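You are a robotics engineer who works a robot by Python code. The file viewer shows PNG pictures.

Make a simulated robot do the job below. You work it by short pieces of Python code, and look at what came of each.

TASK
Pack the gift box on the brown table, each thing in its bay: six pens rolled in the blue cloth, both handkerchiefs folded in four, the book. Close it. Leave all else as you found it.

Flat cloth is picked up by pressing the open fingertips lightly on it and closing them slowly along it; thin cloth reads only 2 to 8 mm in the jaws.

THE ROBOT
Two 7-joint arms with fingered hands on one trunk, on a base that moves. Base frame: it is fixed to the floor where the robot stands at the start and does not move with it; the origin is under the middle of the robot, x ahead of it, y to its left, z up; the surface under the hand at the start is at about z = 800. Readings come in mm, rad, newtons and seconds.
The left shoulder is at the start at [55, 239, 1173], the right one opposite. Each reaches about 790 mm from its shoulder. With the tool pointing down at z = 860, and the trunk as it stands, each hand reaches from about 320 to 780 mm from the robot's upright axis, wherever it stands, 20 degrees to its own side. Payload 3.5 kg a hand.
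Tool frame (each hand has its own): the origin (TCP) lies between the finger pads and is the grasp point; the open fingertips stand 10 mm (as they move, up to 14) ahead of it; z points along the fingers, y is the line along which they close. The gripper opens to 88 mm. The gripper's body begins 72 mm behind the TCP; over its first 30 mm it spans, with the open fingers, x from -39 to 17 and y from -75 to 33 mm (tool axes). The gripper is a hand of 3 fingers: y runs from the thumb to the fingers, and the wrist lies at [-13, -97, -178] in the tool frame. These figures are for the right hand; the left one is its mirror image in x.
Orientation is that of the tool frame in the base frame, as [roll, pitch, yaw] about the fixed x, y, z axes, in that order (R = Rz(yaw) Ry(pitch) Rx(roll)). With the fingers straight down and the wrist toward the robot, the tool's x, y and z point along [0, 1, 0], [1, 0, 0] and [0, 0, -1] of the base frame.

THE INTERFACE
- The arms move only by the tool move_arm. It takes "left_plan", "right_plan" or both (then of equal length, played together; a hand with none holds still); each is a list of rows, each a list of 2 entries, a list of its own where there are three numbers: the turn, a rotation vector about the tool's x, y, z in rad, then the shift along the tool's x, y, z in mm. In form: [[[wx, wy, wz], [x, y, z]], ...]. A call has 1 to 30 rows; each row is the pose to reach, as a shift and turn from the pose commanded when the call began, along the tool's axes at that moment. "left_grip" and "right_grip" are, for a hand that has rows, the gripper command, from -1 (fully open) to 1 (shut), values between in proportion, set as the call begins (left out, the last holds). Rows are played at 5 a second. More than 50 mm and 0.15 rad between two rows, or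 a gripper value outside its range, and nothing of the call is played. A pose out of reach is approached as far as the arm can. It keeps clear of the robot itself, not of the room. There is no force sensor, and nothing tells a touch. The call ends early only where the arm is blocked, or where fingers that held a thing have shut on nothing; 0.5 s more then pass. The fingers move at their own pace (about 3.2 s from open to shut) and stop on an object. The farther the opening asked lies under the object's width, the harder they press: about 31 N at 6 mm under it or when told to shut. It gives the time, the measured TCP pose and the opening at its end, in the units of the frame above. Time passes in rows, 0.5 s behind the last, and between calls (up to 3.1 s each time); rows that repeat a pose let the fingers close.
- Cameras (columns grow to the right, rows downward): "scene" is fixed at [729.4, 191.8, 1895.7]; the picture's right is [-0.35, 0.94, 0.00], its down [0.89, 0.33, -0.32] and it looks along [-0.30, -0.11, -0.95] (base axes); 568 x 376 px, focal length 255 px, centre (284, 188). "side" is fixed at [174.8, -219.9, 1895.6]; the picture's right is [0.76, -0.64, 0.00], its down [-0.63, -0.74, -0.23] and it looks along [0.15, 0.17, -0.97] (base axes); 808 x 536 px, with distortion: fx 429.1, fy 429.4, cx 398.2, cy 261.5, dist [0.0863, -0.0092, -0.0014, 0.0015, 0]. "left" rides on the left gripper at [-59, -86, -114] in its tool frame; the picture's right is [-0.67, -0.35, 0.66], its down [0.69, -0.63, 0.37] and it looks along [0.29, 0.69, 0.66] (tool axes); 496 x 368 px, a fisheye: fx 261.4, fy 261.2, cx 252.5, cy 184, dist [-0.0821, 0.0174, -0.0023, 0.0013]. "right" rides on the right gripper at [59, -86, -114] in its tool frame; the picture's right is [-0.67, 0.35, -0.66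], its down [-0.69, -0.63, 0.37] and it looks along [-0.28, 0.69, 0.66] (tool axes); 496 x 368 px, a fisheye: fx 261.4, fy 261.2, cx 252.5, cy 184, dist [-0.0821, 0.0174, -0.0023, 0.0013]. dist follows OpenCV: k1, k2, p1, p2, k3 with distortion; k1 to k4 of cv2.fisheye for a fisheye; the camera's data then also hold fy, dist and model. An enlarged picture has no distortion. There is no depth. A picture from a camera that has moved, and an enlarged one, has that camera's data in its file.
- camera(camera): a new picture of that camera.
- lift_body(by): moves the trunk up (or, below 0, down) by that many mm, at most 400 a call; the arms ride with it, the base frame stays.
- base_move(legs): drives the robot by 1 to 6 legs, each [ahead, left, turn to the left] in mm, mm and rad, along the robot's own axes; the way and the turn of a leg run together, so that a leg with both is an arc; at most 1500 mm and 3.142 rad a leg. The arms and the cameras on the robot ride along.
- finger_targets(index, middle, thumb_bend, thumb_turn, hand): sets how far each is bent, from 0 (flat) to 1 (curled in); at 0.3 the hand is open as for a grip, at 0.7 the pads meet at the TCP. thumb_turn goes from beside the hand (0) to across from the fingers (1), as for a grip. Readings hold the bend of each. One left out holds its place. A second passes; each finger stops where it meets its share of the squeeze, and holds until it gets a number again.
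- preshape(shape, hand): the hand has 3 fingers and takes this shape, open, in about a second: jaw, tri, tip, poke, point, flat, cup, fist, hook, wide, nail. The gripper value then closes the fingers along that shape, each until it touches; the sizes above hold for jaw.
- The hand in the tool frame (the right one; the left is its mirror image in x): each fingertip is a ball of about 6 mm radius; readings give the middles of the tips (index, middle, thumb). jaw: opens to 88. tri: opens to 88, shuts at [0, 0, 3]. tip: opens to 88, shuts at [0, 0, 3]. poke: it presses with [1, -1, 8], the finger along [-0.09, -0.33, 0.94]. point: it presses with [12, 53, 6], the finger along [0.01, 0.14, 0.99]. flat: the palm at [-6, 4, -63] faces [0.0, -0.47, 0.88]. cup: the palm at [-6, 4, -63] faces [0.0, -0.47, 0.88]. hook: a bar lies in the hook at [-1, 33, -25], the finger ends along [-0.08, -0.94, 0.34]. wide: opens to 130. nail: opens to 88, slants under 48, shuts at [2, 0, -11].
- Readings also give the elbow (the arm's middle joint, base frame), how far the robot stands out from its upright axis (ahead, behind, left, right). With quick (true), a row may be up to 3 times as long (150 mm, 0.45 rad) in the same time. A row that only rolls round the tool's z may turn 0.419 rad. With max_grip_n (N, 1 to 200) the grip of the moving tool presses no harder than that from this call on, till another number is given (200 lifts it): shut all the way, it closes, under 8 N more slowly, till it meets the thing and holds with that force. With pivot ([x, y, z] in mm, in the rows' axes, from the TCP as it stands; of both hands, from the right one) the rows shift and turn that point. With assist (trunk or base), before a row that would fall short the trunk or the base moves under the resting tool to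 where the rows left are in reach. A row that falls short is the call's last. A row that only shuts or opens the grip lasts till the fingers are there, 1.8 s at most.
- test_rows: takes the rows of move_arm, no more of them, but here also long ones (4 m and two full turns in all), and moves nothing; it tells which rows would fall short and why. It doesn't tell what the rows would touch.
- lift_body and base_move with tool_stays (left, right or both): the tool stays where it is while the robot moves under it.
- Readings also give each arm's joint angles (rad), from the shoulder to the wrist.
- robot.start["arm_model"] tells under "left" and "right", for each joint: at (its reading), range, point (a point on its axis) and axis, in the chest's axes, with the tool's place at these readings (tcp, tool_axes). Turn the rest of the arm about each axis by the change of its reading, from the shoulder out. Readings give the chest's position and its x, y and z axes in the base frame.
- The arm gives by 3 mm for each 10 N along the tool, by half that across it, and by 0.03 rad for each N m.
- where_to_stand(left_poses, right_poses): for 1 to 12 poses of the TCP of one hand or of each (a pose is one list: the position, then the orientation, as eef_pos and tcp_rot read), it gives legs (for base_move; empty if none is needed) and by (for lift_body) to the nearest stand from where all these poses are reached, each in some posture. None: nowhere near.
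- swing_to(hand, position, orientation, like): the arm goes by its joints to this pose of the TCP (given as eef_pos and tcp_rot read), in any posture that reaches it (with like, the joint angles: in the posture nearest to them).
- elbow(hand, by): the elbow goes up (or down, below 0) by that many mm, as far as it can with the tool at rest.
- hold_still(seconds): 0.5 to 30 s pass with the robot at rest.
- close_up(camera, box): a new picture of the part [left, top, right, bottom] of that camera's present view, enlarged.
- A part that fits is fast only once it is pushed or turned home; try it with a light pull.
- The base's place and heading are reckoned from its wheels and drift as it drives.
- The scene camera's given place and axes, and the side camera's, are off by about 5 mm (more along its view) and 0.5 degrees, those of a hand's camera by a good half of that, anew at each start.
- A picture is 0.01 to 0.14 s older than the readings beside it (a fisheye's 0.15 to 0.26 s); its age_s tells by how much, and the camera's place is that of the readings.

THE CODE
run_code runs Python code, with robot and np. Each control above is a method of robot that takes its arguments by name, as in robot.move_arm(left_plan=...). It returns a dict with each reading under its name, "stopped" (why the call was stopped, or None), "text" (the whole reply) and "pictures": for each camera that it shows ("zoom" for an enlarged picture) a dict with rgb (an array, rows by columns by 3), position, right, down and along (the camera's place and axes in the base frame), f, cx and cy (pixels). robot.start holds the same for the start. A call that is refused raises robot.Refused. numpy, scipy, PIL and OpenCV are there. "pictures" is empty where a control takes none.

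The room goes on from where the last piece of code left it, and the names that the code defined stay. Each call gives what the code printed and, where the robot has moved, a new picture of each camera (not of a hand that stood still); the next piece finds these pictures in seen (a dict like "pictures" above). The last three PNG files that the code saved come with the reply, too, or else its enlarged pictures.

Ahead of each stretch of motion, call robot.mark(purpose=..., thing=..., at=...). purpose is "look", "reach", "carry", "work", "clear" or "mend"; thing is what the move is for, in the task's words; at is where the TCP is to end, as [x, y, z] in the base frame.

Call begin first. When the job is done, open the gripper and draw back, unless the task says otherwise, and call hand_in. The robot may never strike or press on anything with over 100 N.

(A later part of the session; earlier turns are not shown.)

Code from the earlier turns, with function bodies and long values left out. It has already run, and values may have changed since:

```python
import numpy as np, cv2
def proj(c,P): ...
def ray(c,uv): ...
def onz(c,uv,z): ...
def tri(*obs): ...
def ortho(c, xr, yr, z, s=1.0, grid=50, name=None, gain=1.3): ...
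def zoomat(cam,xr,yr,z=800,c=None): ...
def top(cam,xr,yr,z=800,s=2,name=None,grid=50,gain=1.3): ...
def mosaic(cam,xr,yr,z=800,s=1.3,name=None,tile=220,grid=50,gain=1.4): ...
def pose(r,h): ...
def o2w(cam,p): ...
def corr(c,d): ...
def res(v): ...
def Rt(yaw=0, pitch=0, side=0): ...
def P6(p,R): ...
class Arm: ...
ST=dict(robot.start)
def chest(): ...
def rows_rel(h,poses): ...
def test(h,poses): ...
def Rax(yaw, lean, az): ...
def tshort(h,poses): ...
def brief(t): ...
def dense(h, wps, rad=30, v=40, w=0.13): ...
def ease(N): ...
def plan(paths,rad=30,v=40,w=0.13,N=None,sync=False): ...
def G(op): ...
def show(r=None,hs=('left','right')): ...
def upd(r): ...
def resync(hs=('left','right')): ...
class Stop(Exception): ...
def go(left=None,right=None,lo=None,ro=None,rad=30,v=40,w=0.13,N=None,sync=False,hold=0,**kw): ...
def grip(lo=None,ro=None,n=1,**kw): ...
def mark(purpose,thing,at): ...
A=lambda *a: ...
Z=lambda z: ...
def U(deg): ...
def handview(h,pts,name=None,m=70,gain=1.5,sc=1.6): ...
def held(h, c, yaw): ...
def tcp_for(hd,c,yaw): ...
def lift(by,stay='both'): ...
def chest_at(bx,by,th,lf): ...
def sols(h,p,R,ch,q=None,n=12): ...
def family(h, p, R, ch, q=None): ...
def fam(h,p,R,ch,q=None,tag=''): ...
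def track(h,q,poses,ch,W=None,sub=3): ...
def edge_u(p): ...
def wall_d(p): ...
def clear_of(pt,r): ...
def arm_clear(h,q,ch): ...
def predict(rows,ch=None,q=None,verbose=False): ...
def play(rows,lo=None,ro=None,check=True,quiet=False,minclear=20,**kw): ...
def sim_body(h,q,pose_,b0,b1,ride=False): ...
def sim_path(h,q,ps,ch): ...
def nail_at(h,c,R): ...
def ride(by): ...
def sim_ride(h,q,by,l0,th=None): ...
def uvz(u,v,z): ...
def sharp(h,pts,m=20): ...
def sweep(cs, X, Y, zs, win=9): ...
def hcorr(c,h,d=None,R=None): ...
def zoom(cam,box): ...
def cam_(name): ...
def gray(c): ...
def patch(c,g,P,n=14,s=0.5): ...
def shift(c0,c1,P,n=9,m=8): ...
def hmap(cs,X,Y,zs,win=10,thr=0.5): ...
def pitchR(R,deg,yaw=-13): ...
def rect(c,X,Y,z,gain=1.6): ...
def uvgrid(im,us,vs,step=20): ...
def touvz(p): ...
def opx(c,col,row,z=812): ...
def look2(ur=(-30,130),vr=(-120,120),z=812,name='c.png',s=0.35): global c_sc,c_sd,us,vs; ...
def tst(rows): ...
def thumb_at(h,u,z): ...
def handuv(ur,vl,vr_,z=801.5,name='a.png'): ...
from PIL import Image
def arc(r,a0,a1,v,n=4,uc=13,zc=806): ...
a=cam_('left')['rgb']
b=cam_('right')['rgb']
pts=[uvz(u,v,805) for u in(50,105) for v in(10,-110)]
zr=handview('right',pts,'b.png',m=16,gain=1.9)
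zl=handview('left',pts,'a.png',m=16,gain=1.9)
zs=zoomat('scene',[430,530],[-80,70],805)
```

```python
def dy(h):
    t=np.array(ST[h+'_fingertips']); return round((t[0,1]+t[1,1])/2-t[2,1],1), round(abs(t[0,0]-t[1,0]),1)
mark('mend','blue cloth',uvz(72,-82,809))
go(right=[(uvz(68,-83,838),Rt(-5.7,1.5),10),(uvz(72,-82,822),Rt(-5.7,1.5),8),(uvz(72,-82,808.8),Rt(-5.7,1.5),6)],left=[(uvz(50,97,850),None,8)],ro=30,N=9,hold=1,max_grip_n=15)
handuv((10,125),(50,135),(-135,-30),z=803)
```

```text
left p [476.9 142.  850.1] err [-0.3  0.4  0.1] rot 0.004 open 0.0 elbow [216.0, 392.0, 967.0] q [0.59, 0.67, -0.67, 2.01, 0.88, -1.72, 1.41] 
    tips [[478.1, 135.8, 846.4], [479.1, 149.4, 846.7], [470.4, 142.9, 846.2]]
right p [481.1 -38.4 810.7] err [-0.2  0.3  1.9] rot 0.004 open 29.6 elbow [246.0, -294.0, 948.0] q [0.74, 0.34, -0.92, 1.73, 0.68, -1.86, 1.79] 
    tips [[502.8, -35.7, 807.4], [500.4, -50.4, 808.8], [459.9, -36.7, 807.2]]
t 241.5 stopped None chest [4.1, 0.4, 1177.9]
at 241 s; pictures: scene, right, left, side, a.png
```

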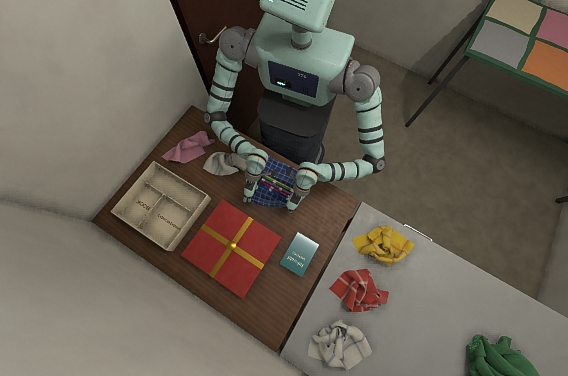

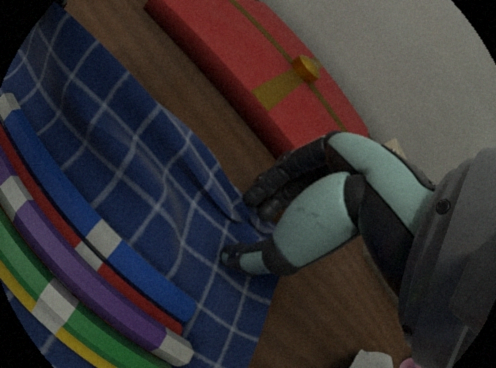

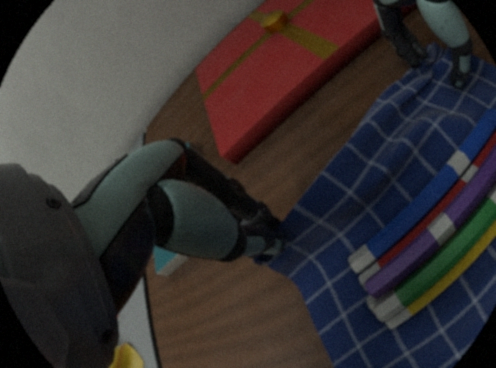

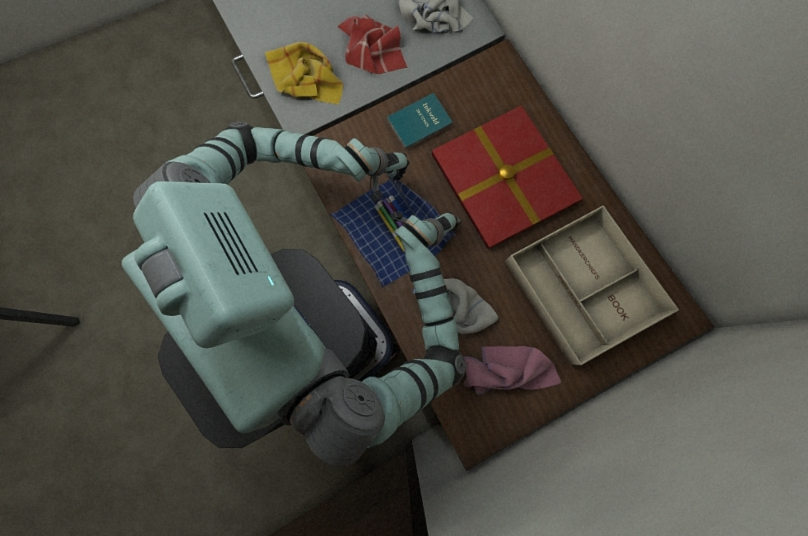

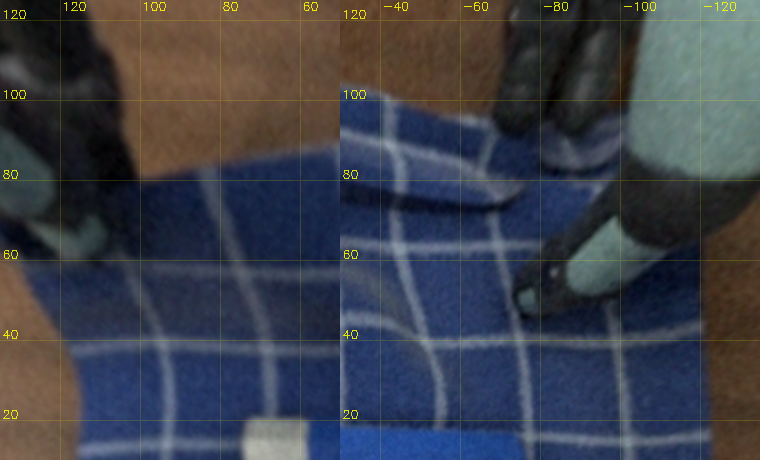

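```python
grip(ro=0,n=8,max_grip_n=6)
print(dy('left'),dy('right'),ST['right_bend'],ST['right_fingertips'])
z=handview('left',[uvz(50,-82,803),uvz(90,-82,830)],'b.png',m=14,gain=2)
z=handview('right',[uvz(50,-60,803),uvz(90,-100,815)],'a.png',m=14,gain=2)
```

```text
right p [481.4 -38.8 810.9] err [ 0.1 -0.1  2.1] rot 0.002 open 0.0 elbow [246.0, -294.0, 948.0] q [0.74, 0.34, -0.92, 1.73, 0.68, -1.87, 1.79] 
    tips [[484.5, -33.3, 807.7], [478.9, -48.1, 807.6], [472.1, -38.0, 807.8]]
t 245.0 stopped None chest [4.2, 0.3, 1177.8]
(np.float64(8.2), np.float64(13.6)) (np.float64(9.8), np.float64(15.3)) [0.7, 0.71, 0.7, 1.0] [[5.8, 2.5, 3.3], [-9.5, -1.7, 3.3], [-0.1, -9.4, 2.9]]
at 245 s; pictures: scene, right, side, b.png, a.png
```

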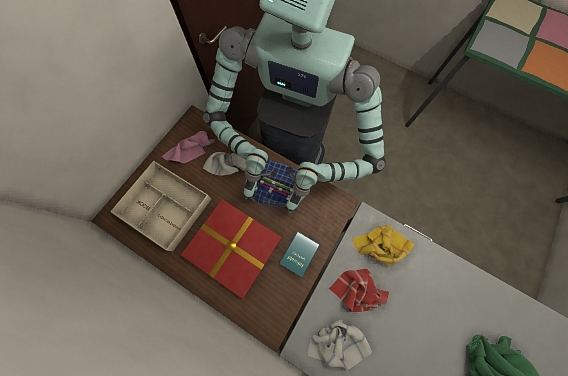

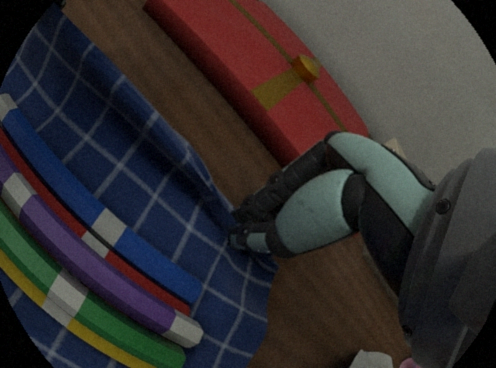

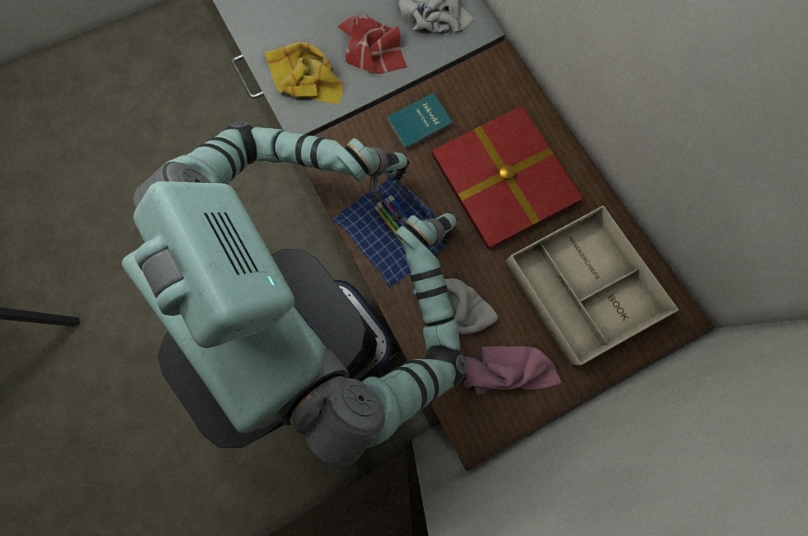

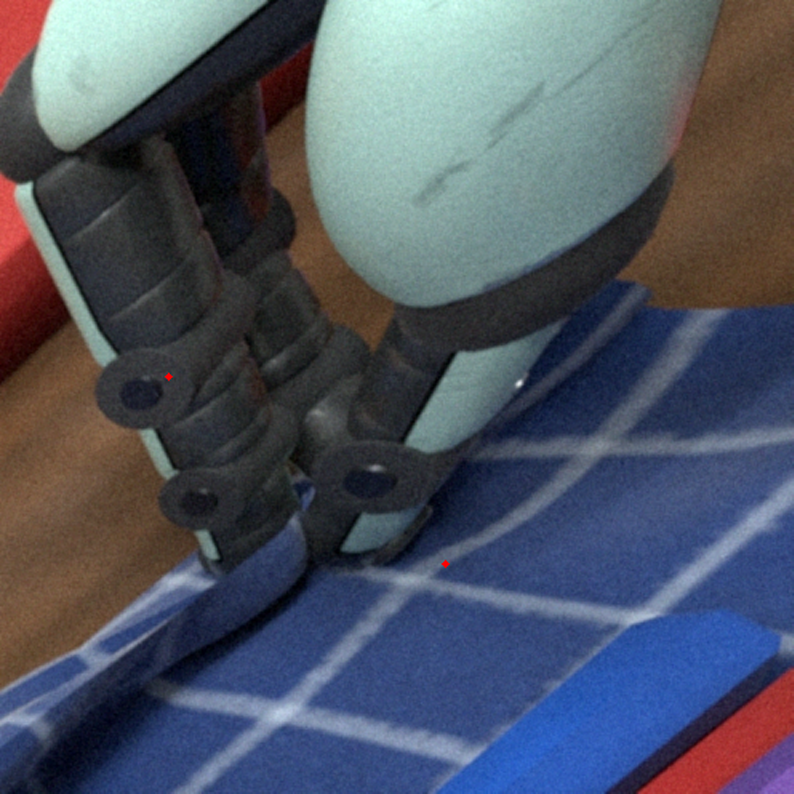

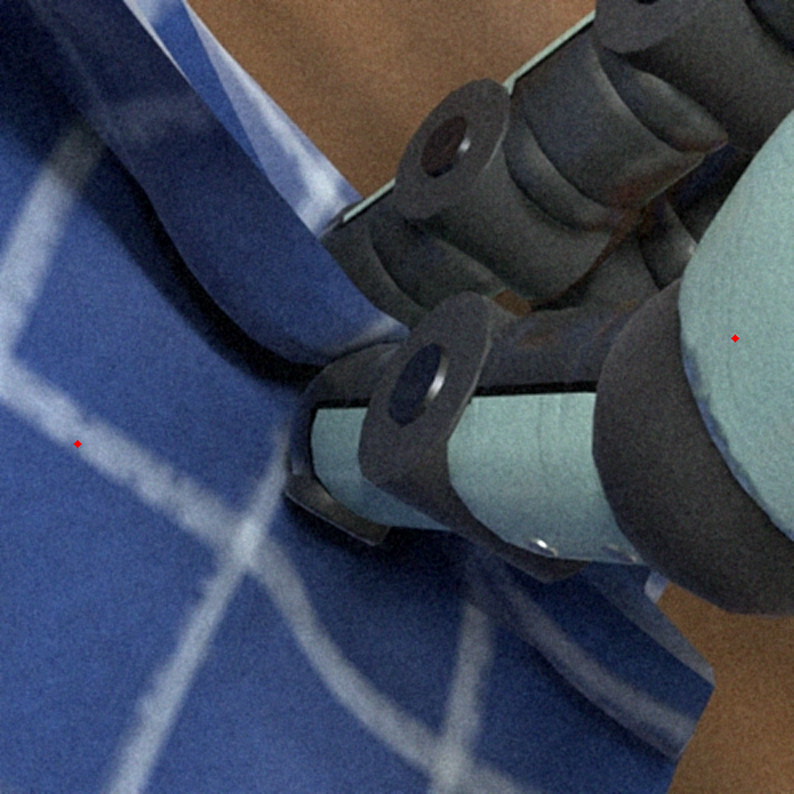

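```python
mark('work','blue cloth',uvz(48,-86,858))
go(left=[(uvz(47,97,855),None,4),(uvz(42,96,860),None,6)],right=[(uvz(69,-83,828),None,10),(uvz(48,-86,858),Rt(-5.7,0),14)],sync=True)
print(dy('left'),dy('right'))
def both(name='a.png',g=1.5):
    a=cam_('left')['rgb'];b=cam_('right')['rgb']
    Image.fromarray(np.clip(np.hstack([a,b])*g,0,255).astype(np.uint8)).resize((1488,552),Image.LANCZOS).save(name)
look2((-170,130),(-140,140),z=815,s=0.45); both()
```

```text
left p [469.  141.5 860.5] err [-0.2  0.1  0.5] rot 0.004 open 0.0 elbow [215.0, 394.0, 968.0] q [0.58, 0.68, -0.66, 2.06, 0.91, -1.78, 1.44] 
    tips [[470.2, 135.3, 856.8], [471.2, 148.9, 857.1], [462.5, 142.4, 856.6]]
right p [457.  -40.3 857.8] err [-0.1  0.  -0.2] rot 0.004 open 0.0 elbow [239.0, -288.0, 941.0] q [0.71, 0.31, -0.81, 1.9, 0.82, -2.15, 1.84] 
    tips [[460.0, -34.8, 854.5], [454.4, -49.6, 854.5], [449.5, -40.1, 854.9]]
t 246.5 stopped None chest [4.8, 0.4, 1177.7]
(np.float64(8.2), np.float64(13.6)) (np.float64(7.9), np.float64(15.3))
at 247 s; pictures: scene, right, left, side, c.png, a.png
```

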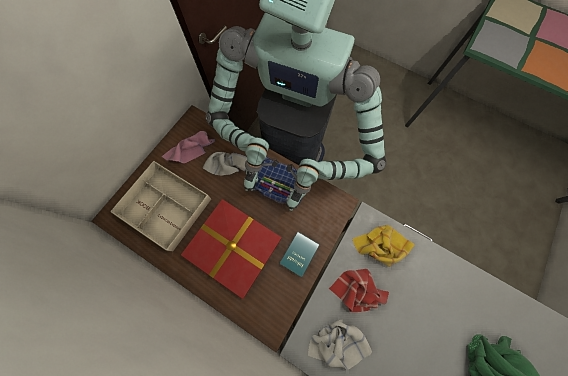

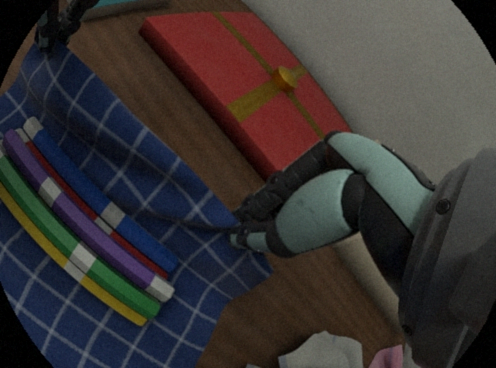

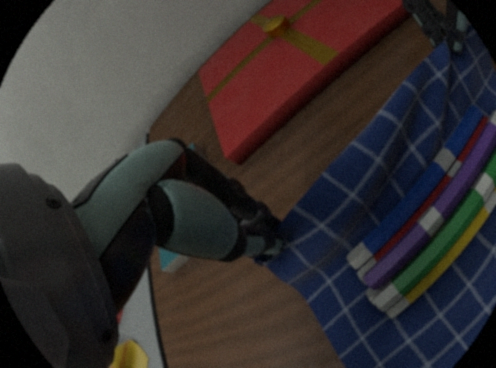

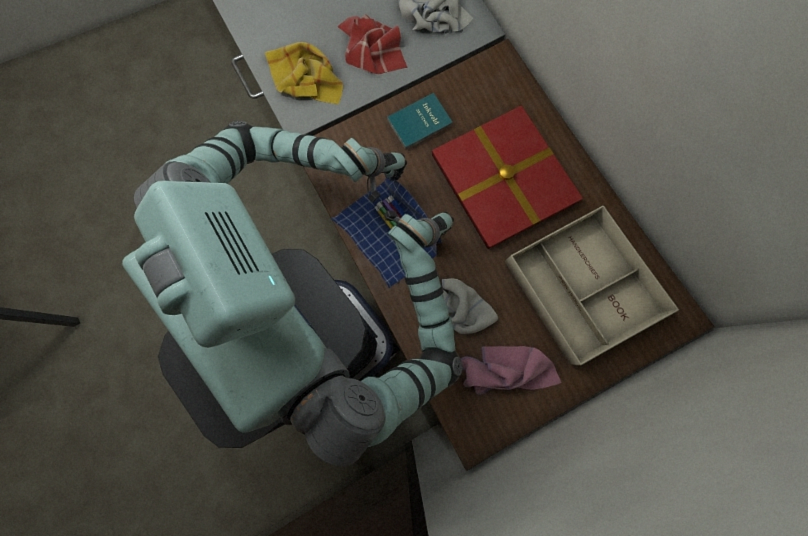

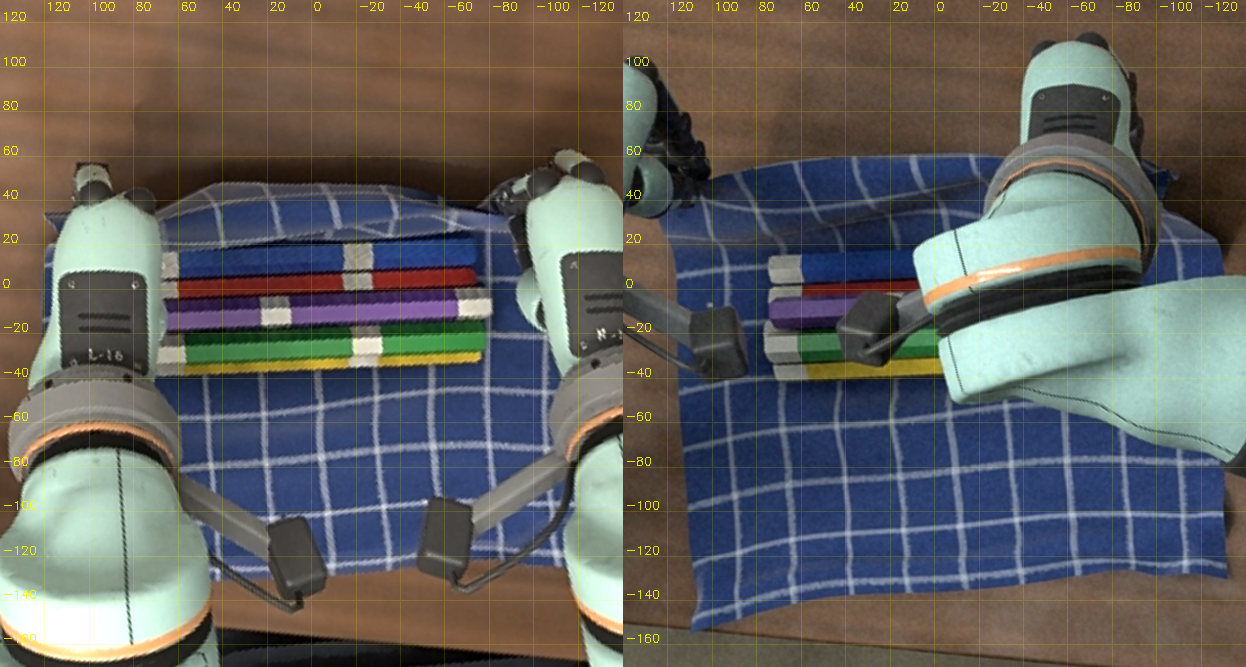

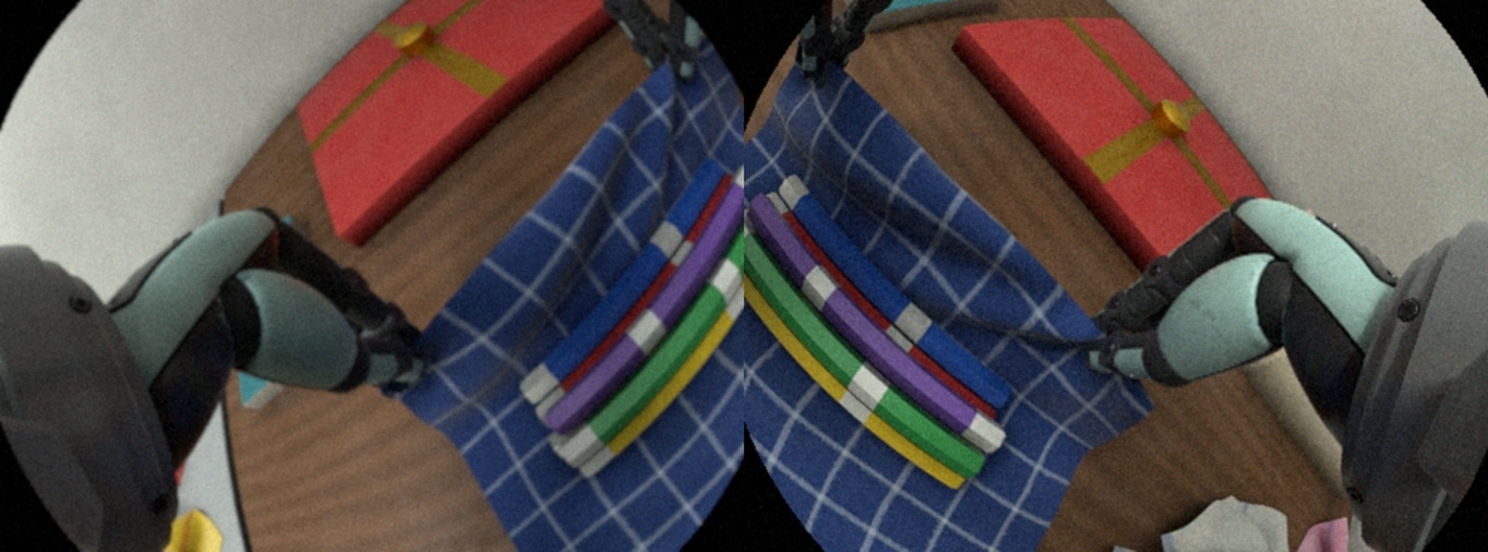

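```python
mark('work','blue cloth',uvz(-22,-90,846))
go(left=[(uvz(20,97,864),None,12),(uvz(-5,98,858),None,12),(uvz(-26,98,845),None,10)],right=[(uvz(26,-88,863),None,12),(uvz(1,-89,857),None,12),(uvz(-20,-90,845),None,10)],sync=True)
print(dy('left'),dy('right'))
look2((-170,90),(-140,140),z=820,s=0.4); both()
```

```text
left p [401.3 150.2 844.8] err [-0.4  0.1 -0.2] rot 0.004 open 0.0 elbow [169.0, 417.0, 956.0] q [0.42, 0.74, -0.7, 2.27, 0.83, -1.83, 1.54] 
    tips [[402.5, 144.0, 841.1], [403.5, 157.6, 841.4], [394.8, 151.1, 840.9]]
right p [389.1 -37.4 845.2] err [0.1 0.1 0.2] rot 0.004 open 0.0 elbow [195.0, -288.0, 911.0] q [0.55, 0.28, -0.89, 2.08, 0.77, -2.31, 1.96] 
    tips [[392.1, -31.9, 841.9], [386.5, -46.7, 841.9], [381.6, -37.2, 842.3]]
t 248.8 stopped None chest [4.7, 0.4, 1177.3]
(np.float64(8.2), np.float64(13.6)) (np.float64(7.9), np.float64(15.3))
at 249 s; pictures: scene, right, left, side, c.png, a.png
```

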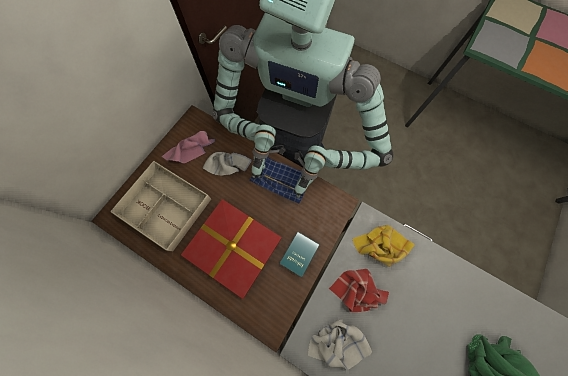

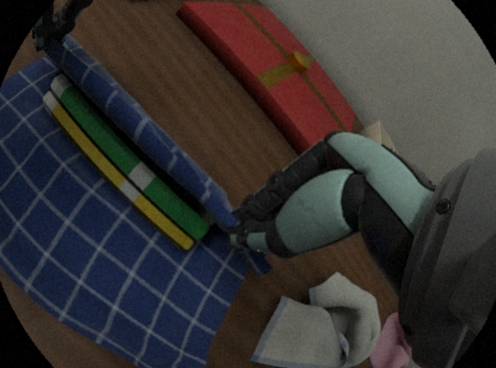

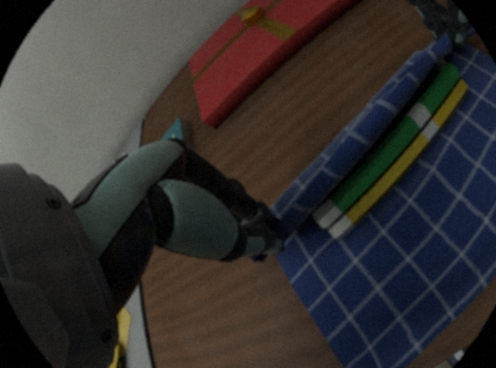

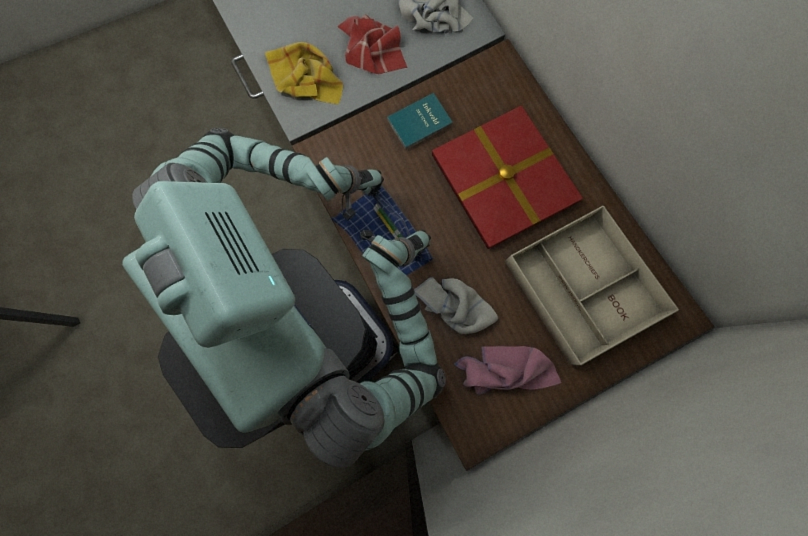

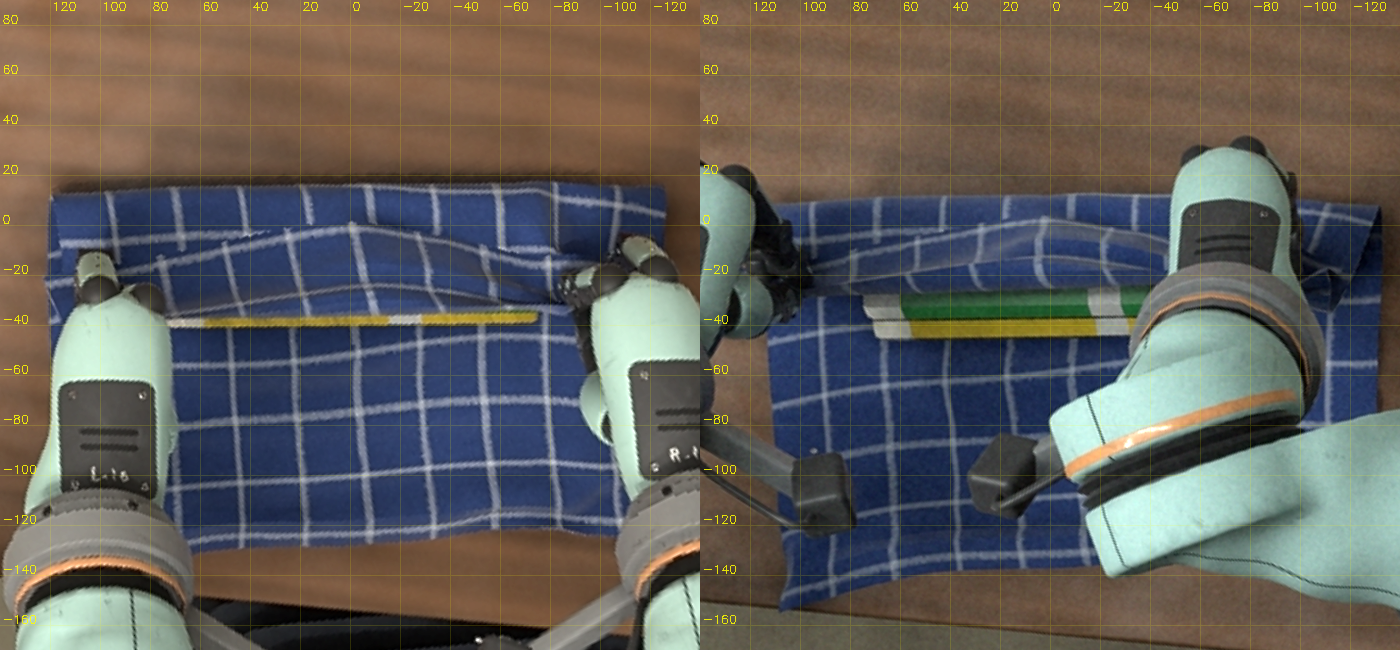

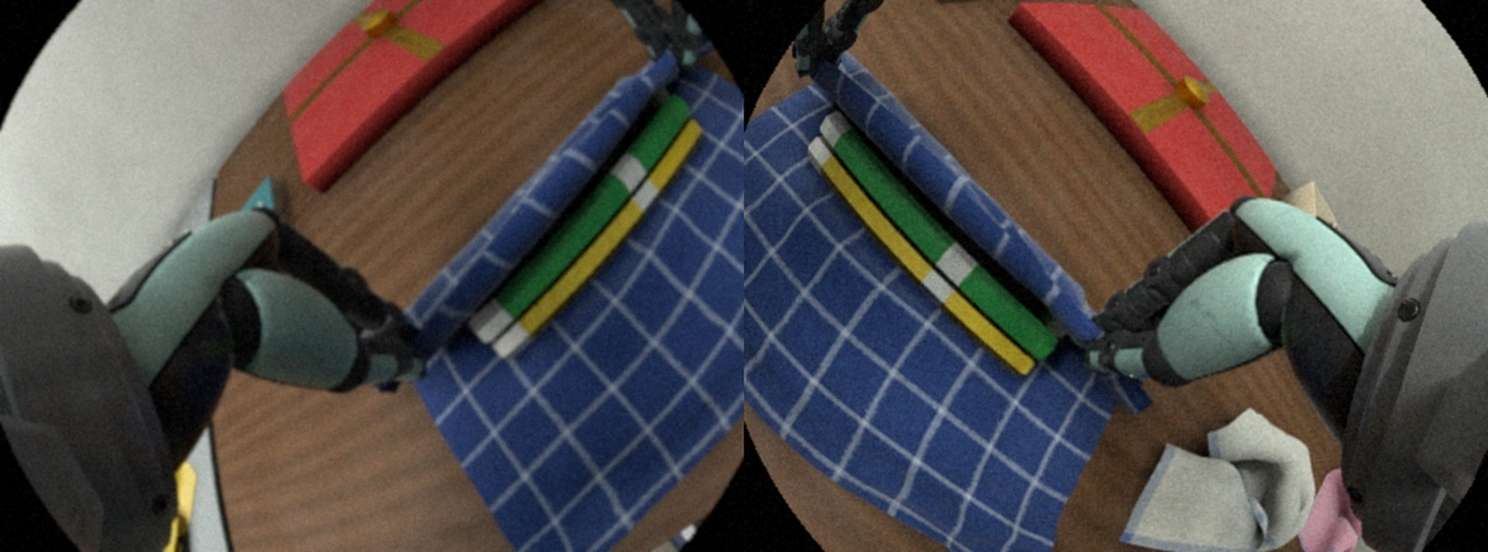

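```python
mark('work','blue cloth',uvz(-48,-93,824))
go(left=[(uvz(-44,98,837),None,7),(uvz(-55,98,826),None,6)],right=[(uvz(-37,-92,837),None,7),(uvz(-47,-93,826),None,6)],sync=True)
print(dy('left'),dy('right'))
look2((-170,60),(-140,140),z=820,s=0.4); both(g=1.7)
```

```text
left p [372.2 152.9 825.7] err [-0.6 -0.1 -0.3] rot 0.004 open 0.0 elbow [143.0, 425.0, 950.0] q [0.33, 0.76, -0.75, 2.32, 0.72, -1.79, 1.55] 
    tips [[373.4, 146.4, 822.0], [374.4, 160.3, 822.3], [365.7, 153.8, 821.8]]
right p [361.7 -37.2 826.1] err [-0.1  0.6  0.1] rot 0.004 open 0.0 elbow [175.0, -295.0, 903.0] q [0.48, 0.3, -0.96, 2.12, 0.69, -2.29, 1.99] 
    tips [[364.7, -31.7, 822.8], [359.1, -46.5, 822.8], [354.2, -37.0, 823.2]]
t 250.6 stopped None chest [4.4, 0.3, 1177.4]
(np.float64(8.2), np.float64(13.9)) (np.float64(7.9), np.float64(15.3))
at 252 s; pictures: scene, right, left, side, c.png, a.png
```

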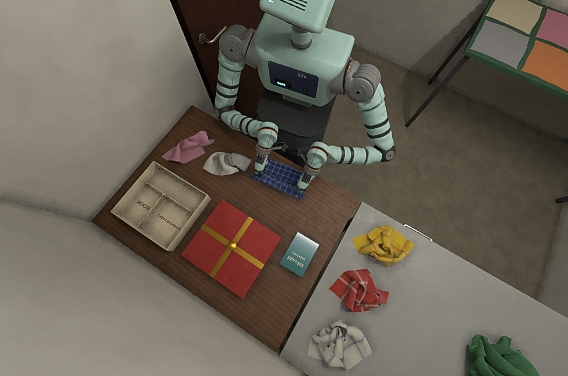

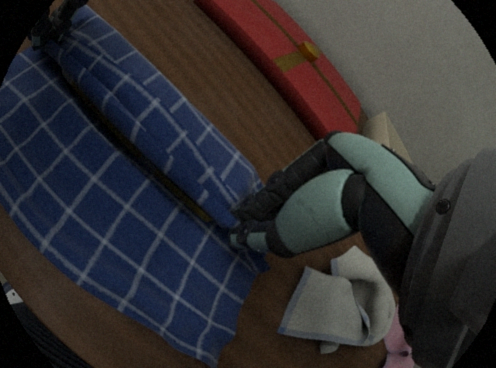

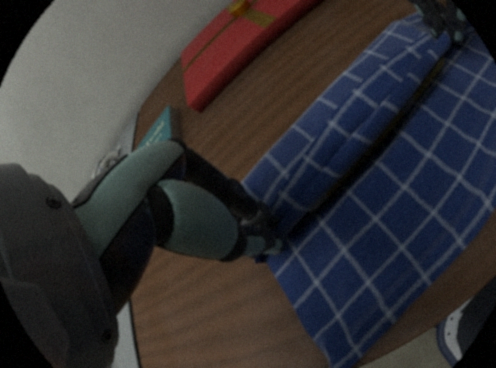

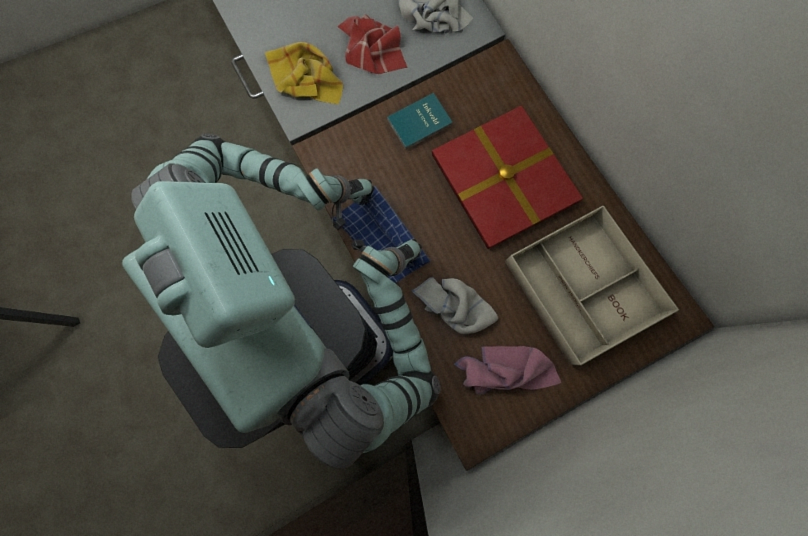

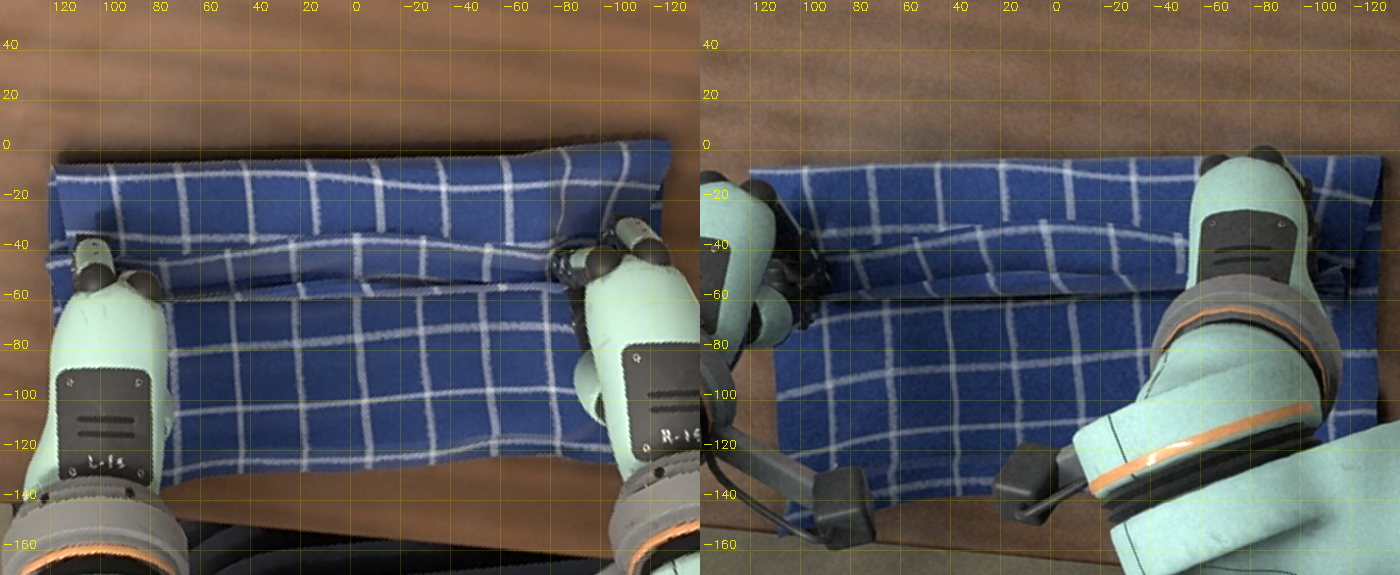

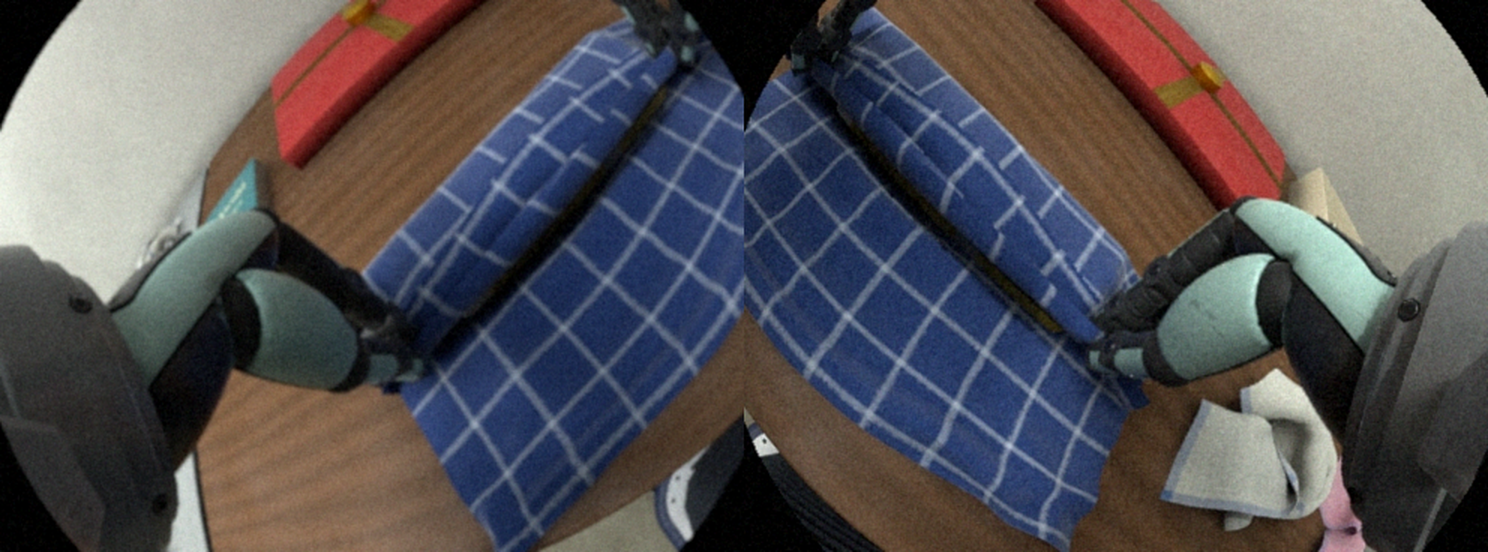

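```python
mark('work','blue cloth',uvz(-54,-94,813))
go(left=[(uvz(-63,99,819),None,5),(uvz(-64,99,813),None,4),(uvz(-59,99,812.5),None,4)],right=[(uvz(-56,-94,819),None,5),(uvz(-57,-94,813),None,4),(uvz(-52,-94,812.5),None,4)],sync=True,rad=5)
print(dy('left'),dy('right'))
look2((-170,30),(-140,140),z=815,s=0.4); both(g=1.7)
```

```text
left p [368.2 153.9 812.6] err [-0.8 -0.5  0.1] rot 0.004 open 0.0 elbow [136.0, 426.0, 949.0] q [0.31, 0.76, -0.77, 2.3, 0.67, -1.73, 1.54] 
    tips [[369.4, 147.4, 808.9], [370.4, 161.3, 809.2], [361.7, 154.8, 808.7]]
right p [356.3 -37.7 813.2] err [-0.5  0.6  0.7] rot 0.004 open 0.0 elbow [174.0, -303.0, 904.0] q [0.48, 0.32, -1.0, 2.1, 0.66, -2.23, 2.0] 
    tips [[358.1, -32.5, 809.9], [353.7, -47.0, 809.9], [348.8, -37.5, 810.3]]
t 253.9 stopped None chest [4.0, 0.3, 1177.7]
(np.float64(8.2), np.float64(13.9)) (np.float64(7.3), np.float64(14.8))
at 255 s; pictures: scene, right, left, side, c.png, a.png
```

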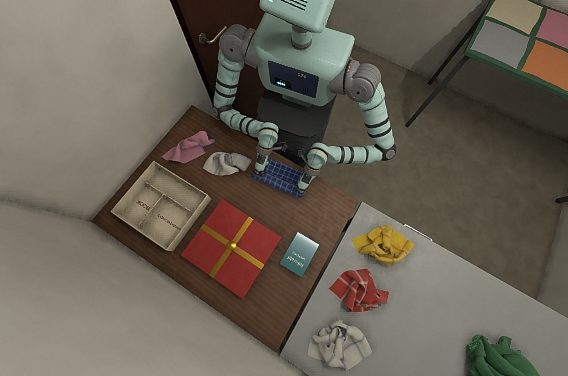

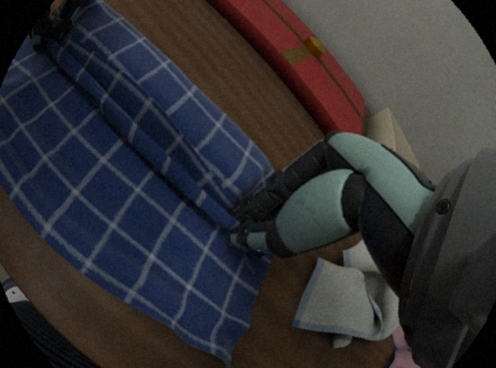

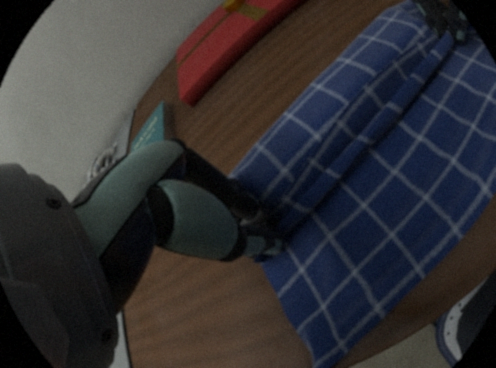

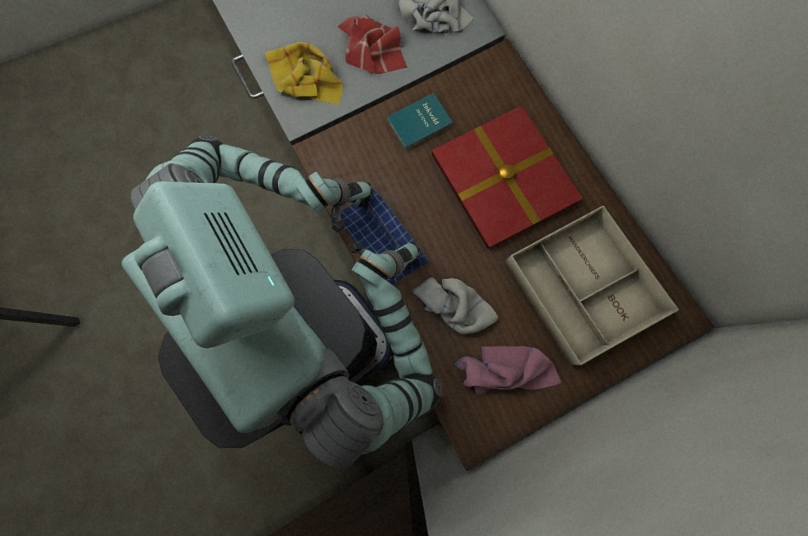

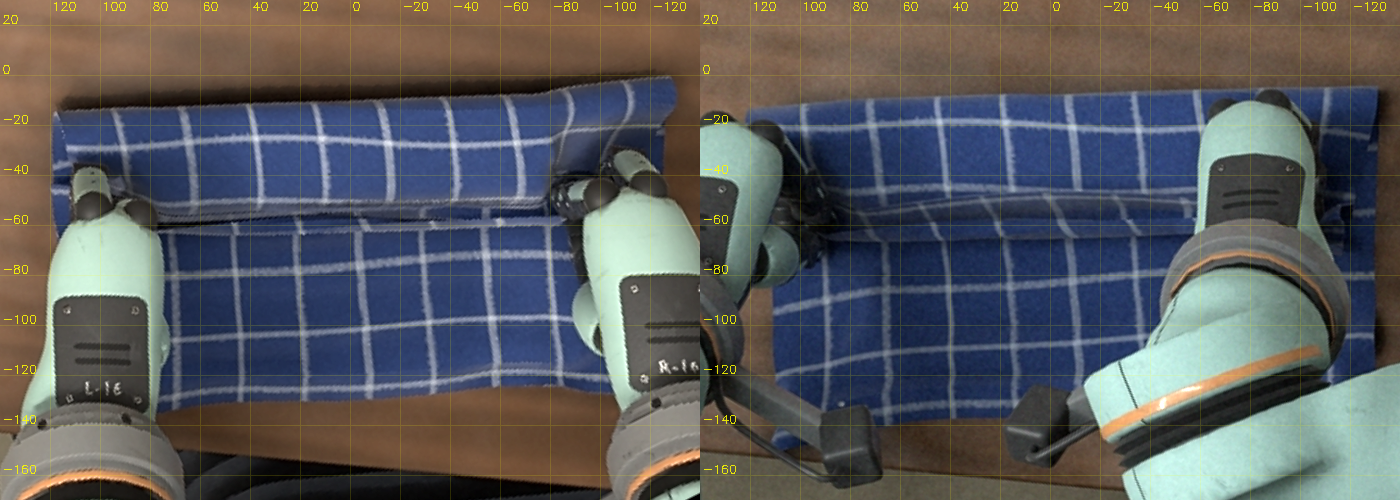

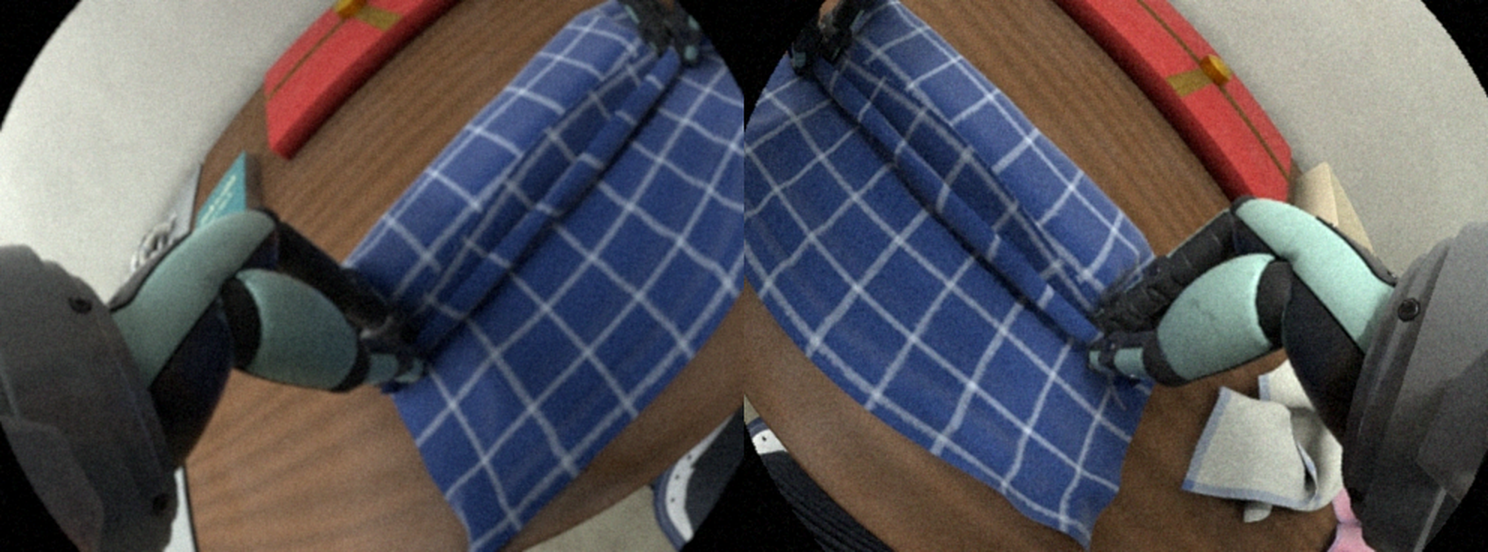

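```python
mark('clear','blue cloth',uvz(-70,-96,845))
go(left=[(uvz(-65,99,814),None,2)],right=[(uvz(-58,-94,814),None,2)],lo=14,ro=14,N=4,quiet=True)
go(left=[(uvz(-67,100,832),None,8),(uvz(-80,100,848),None,10)],right=[(uvz(-60,-95,832),None,8),(uvz(-73,-96,848),None,10)],sync=True)
look2((-170,30),(-140,140),z=802,s=0.4); both(g=1.7)
```

```text
left p [347.9 157.6 848.2] err [-0.3  0.1  0.2] rot 0.004 open 14.0 elbow [133.0, 432.0, 953.0] q [0.3, 0.78, -0.72, 2.44, 0.78, -1.9, 1.61] 
    tips [[359.8, 151.3, 844.7], [361.6, 164.7, 845.9], [333.8, 159.6, 845.4]]
right p [335.7 -37.9 848.5] err [0.  0.3 0.5] rot 0.004 open 14.8 elbow [152.0, -281.0, 891.0] q [0.41, 0.24, -0.94, 2.22, 0.73, -2.46, 2.02] 
    tips [[349.2, -33.9, 844.7], [347.0, -49.3, 845.8], [321.3, -36.4, 846.4]]
t 258.1 stopped None chest [4.3, 0.4, 1177.7]
at 258 s; pictures: scene, right, left, side, c.png, a.png
```

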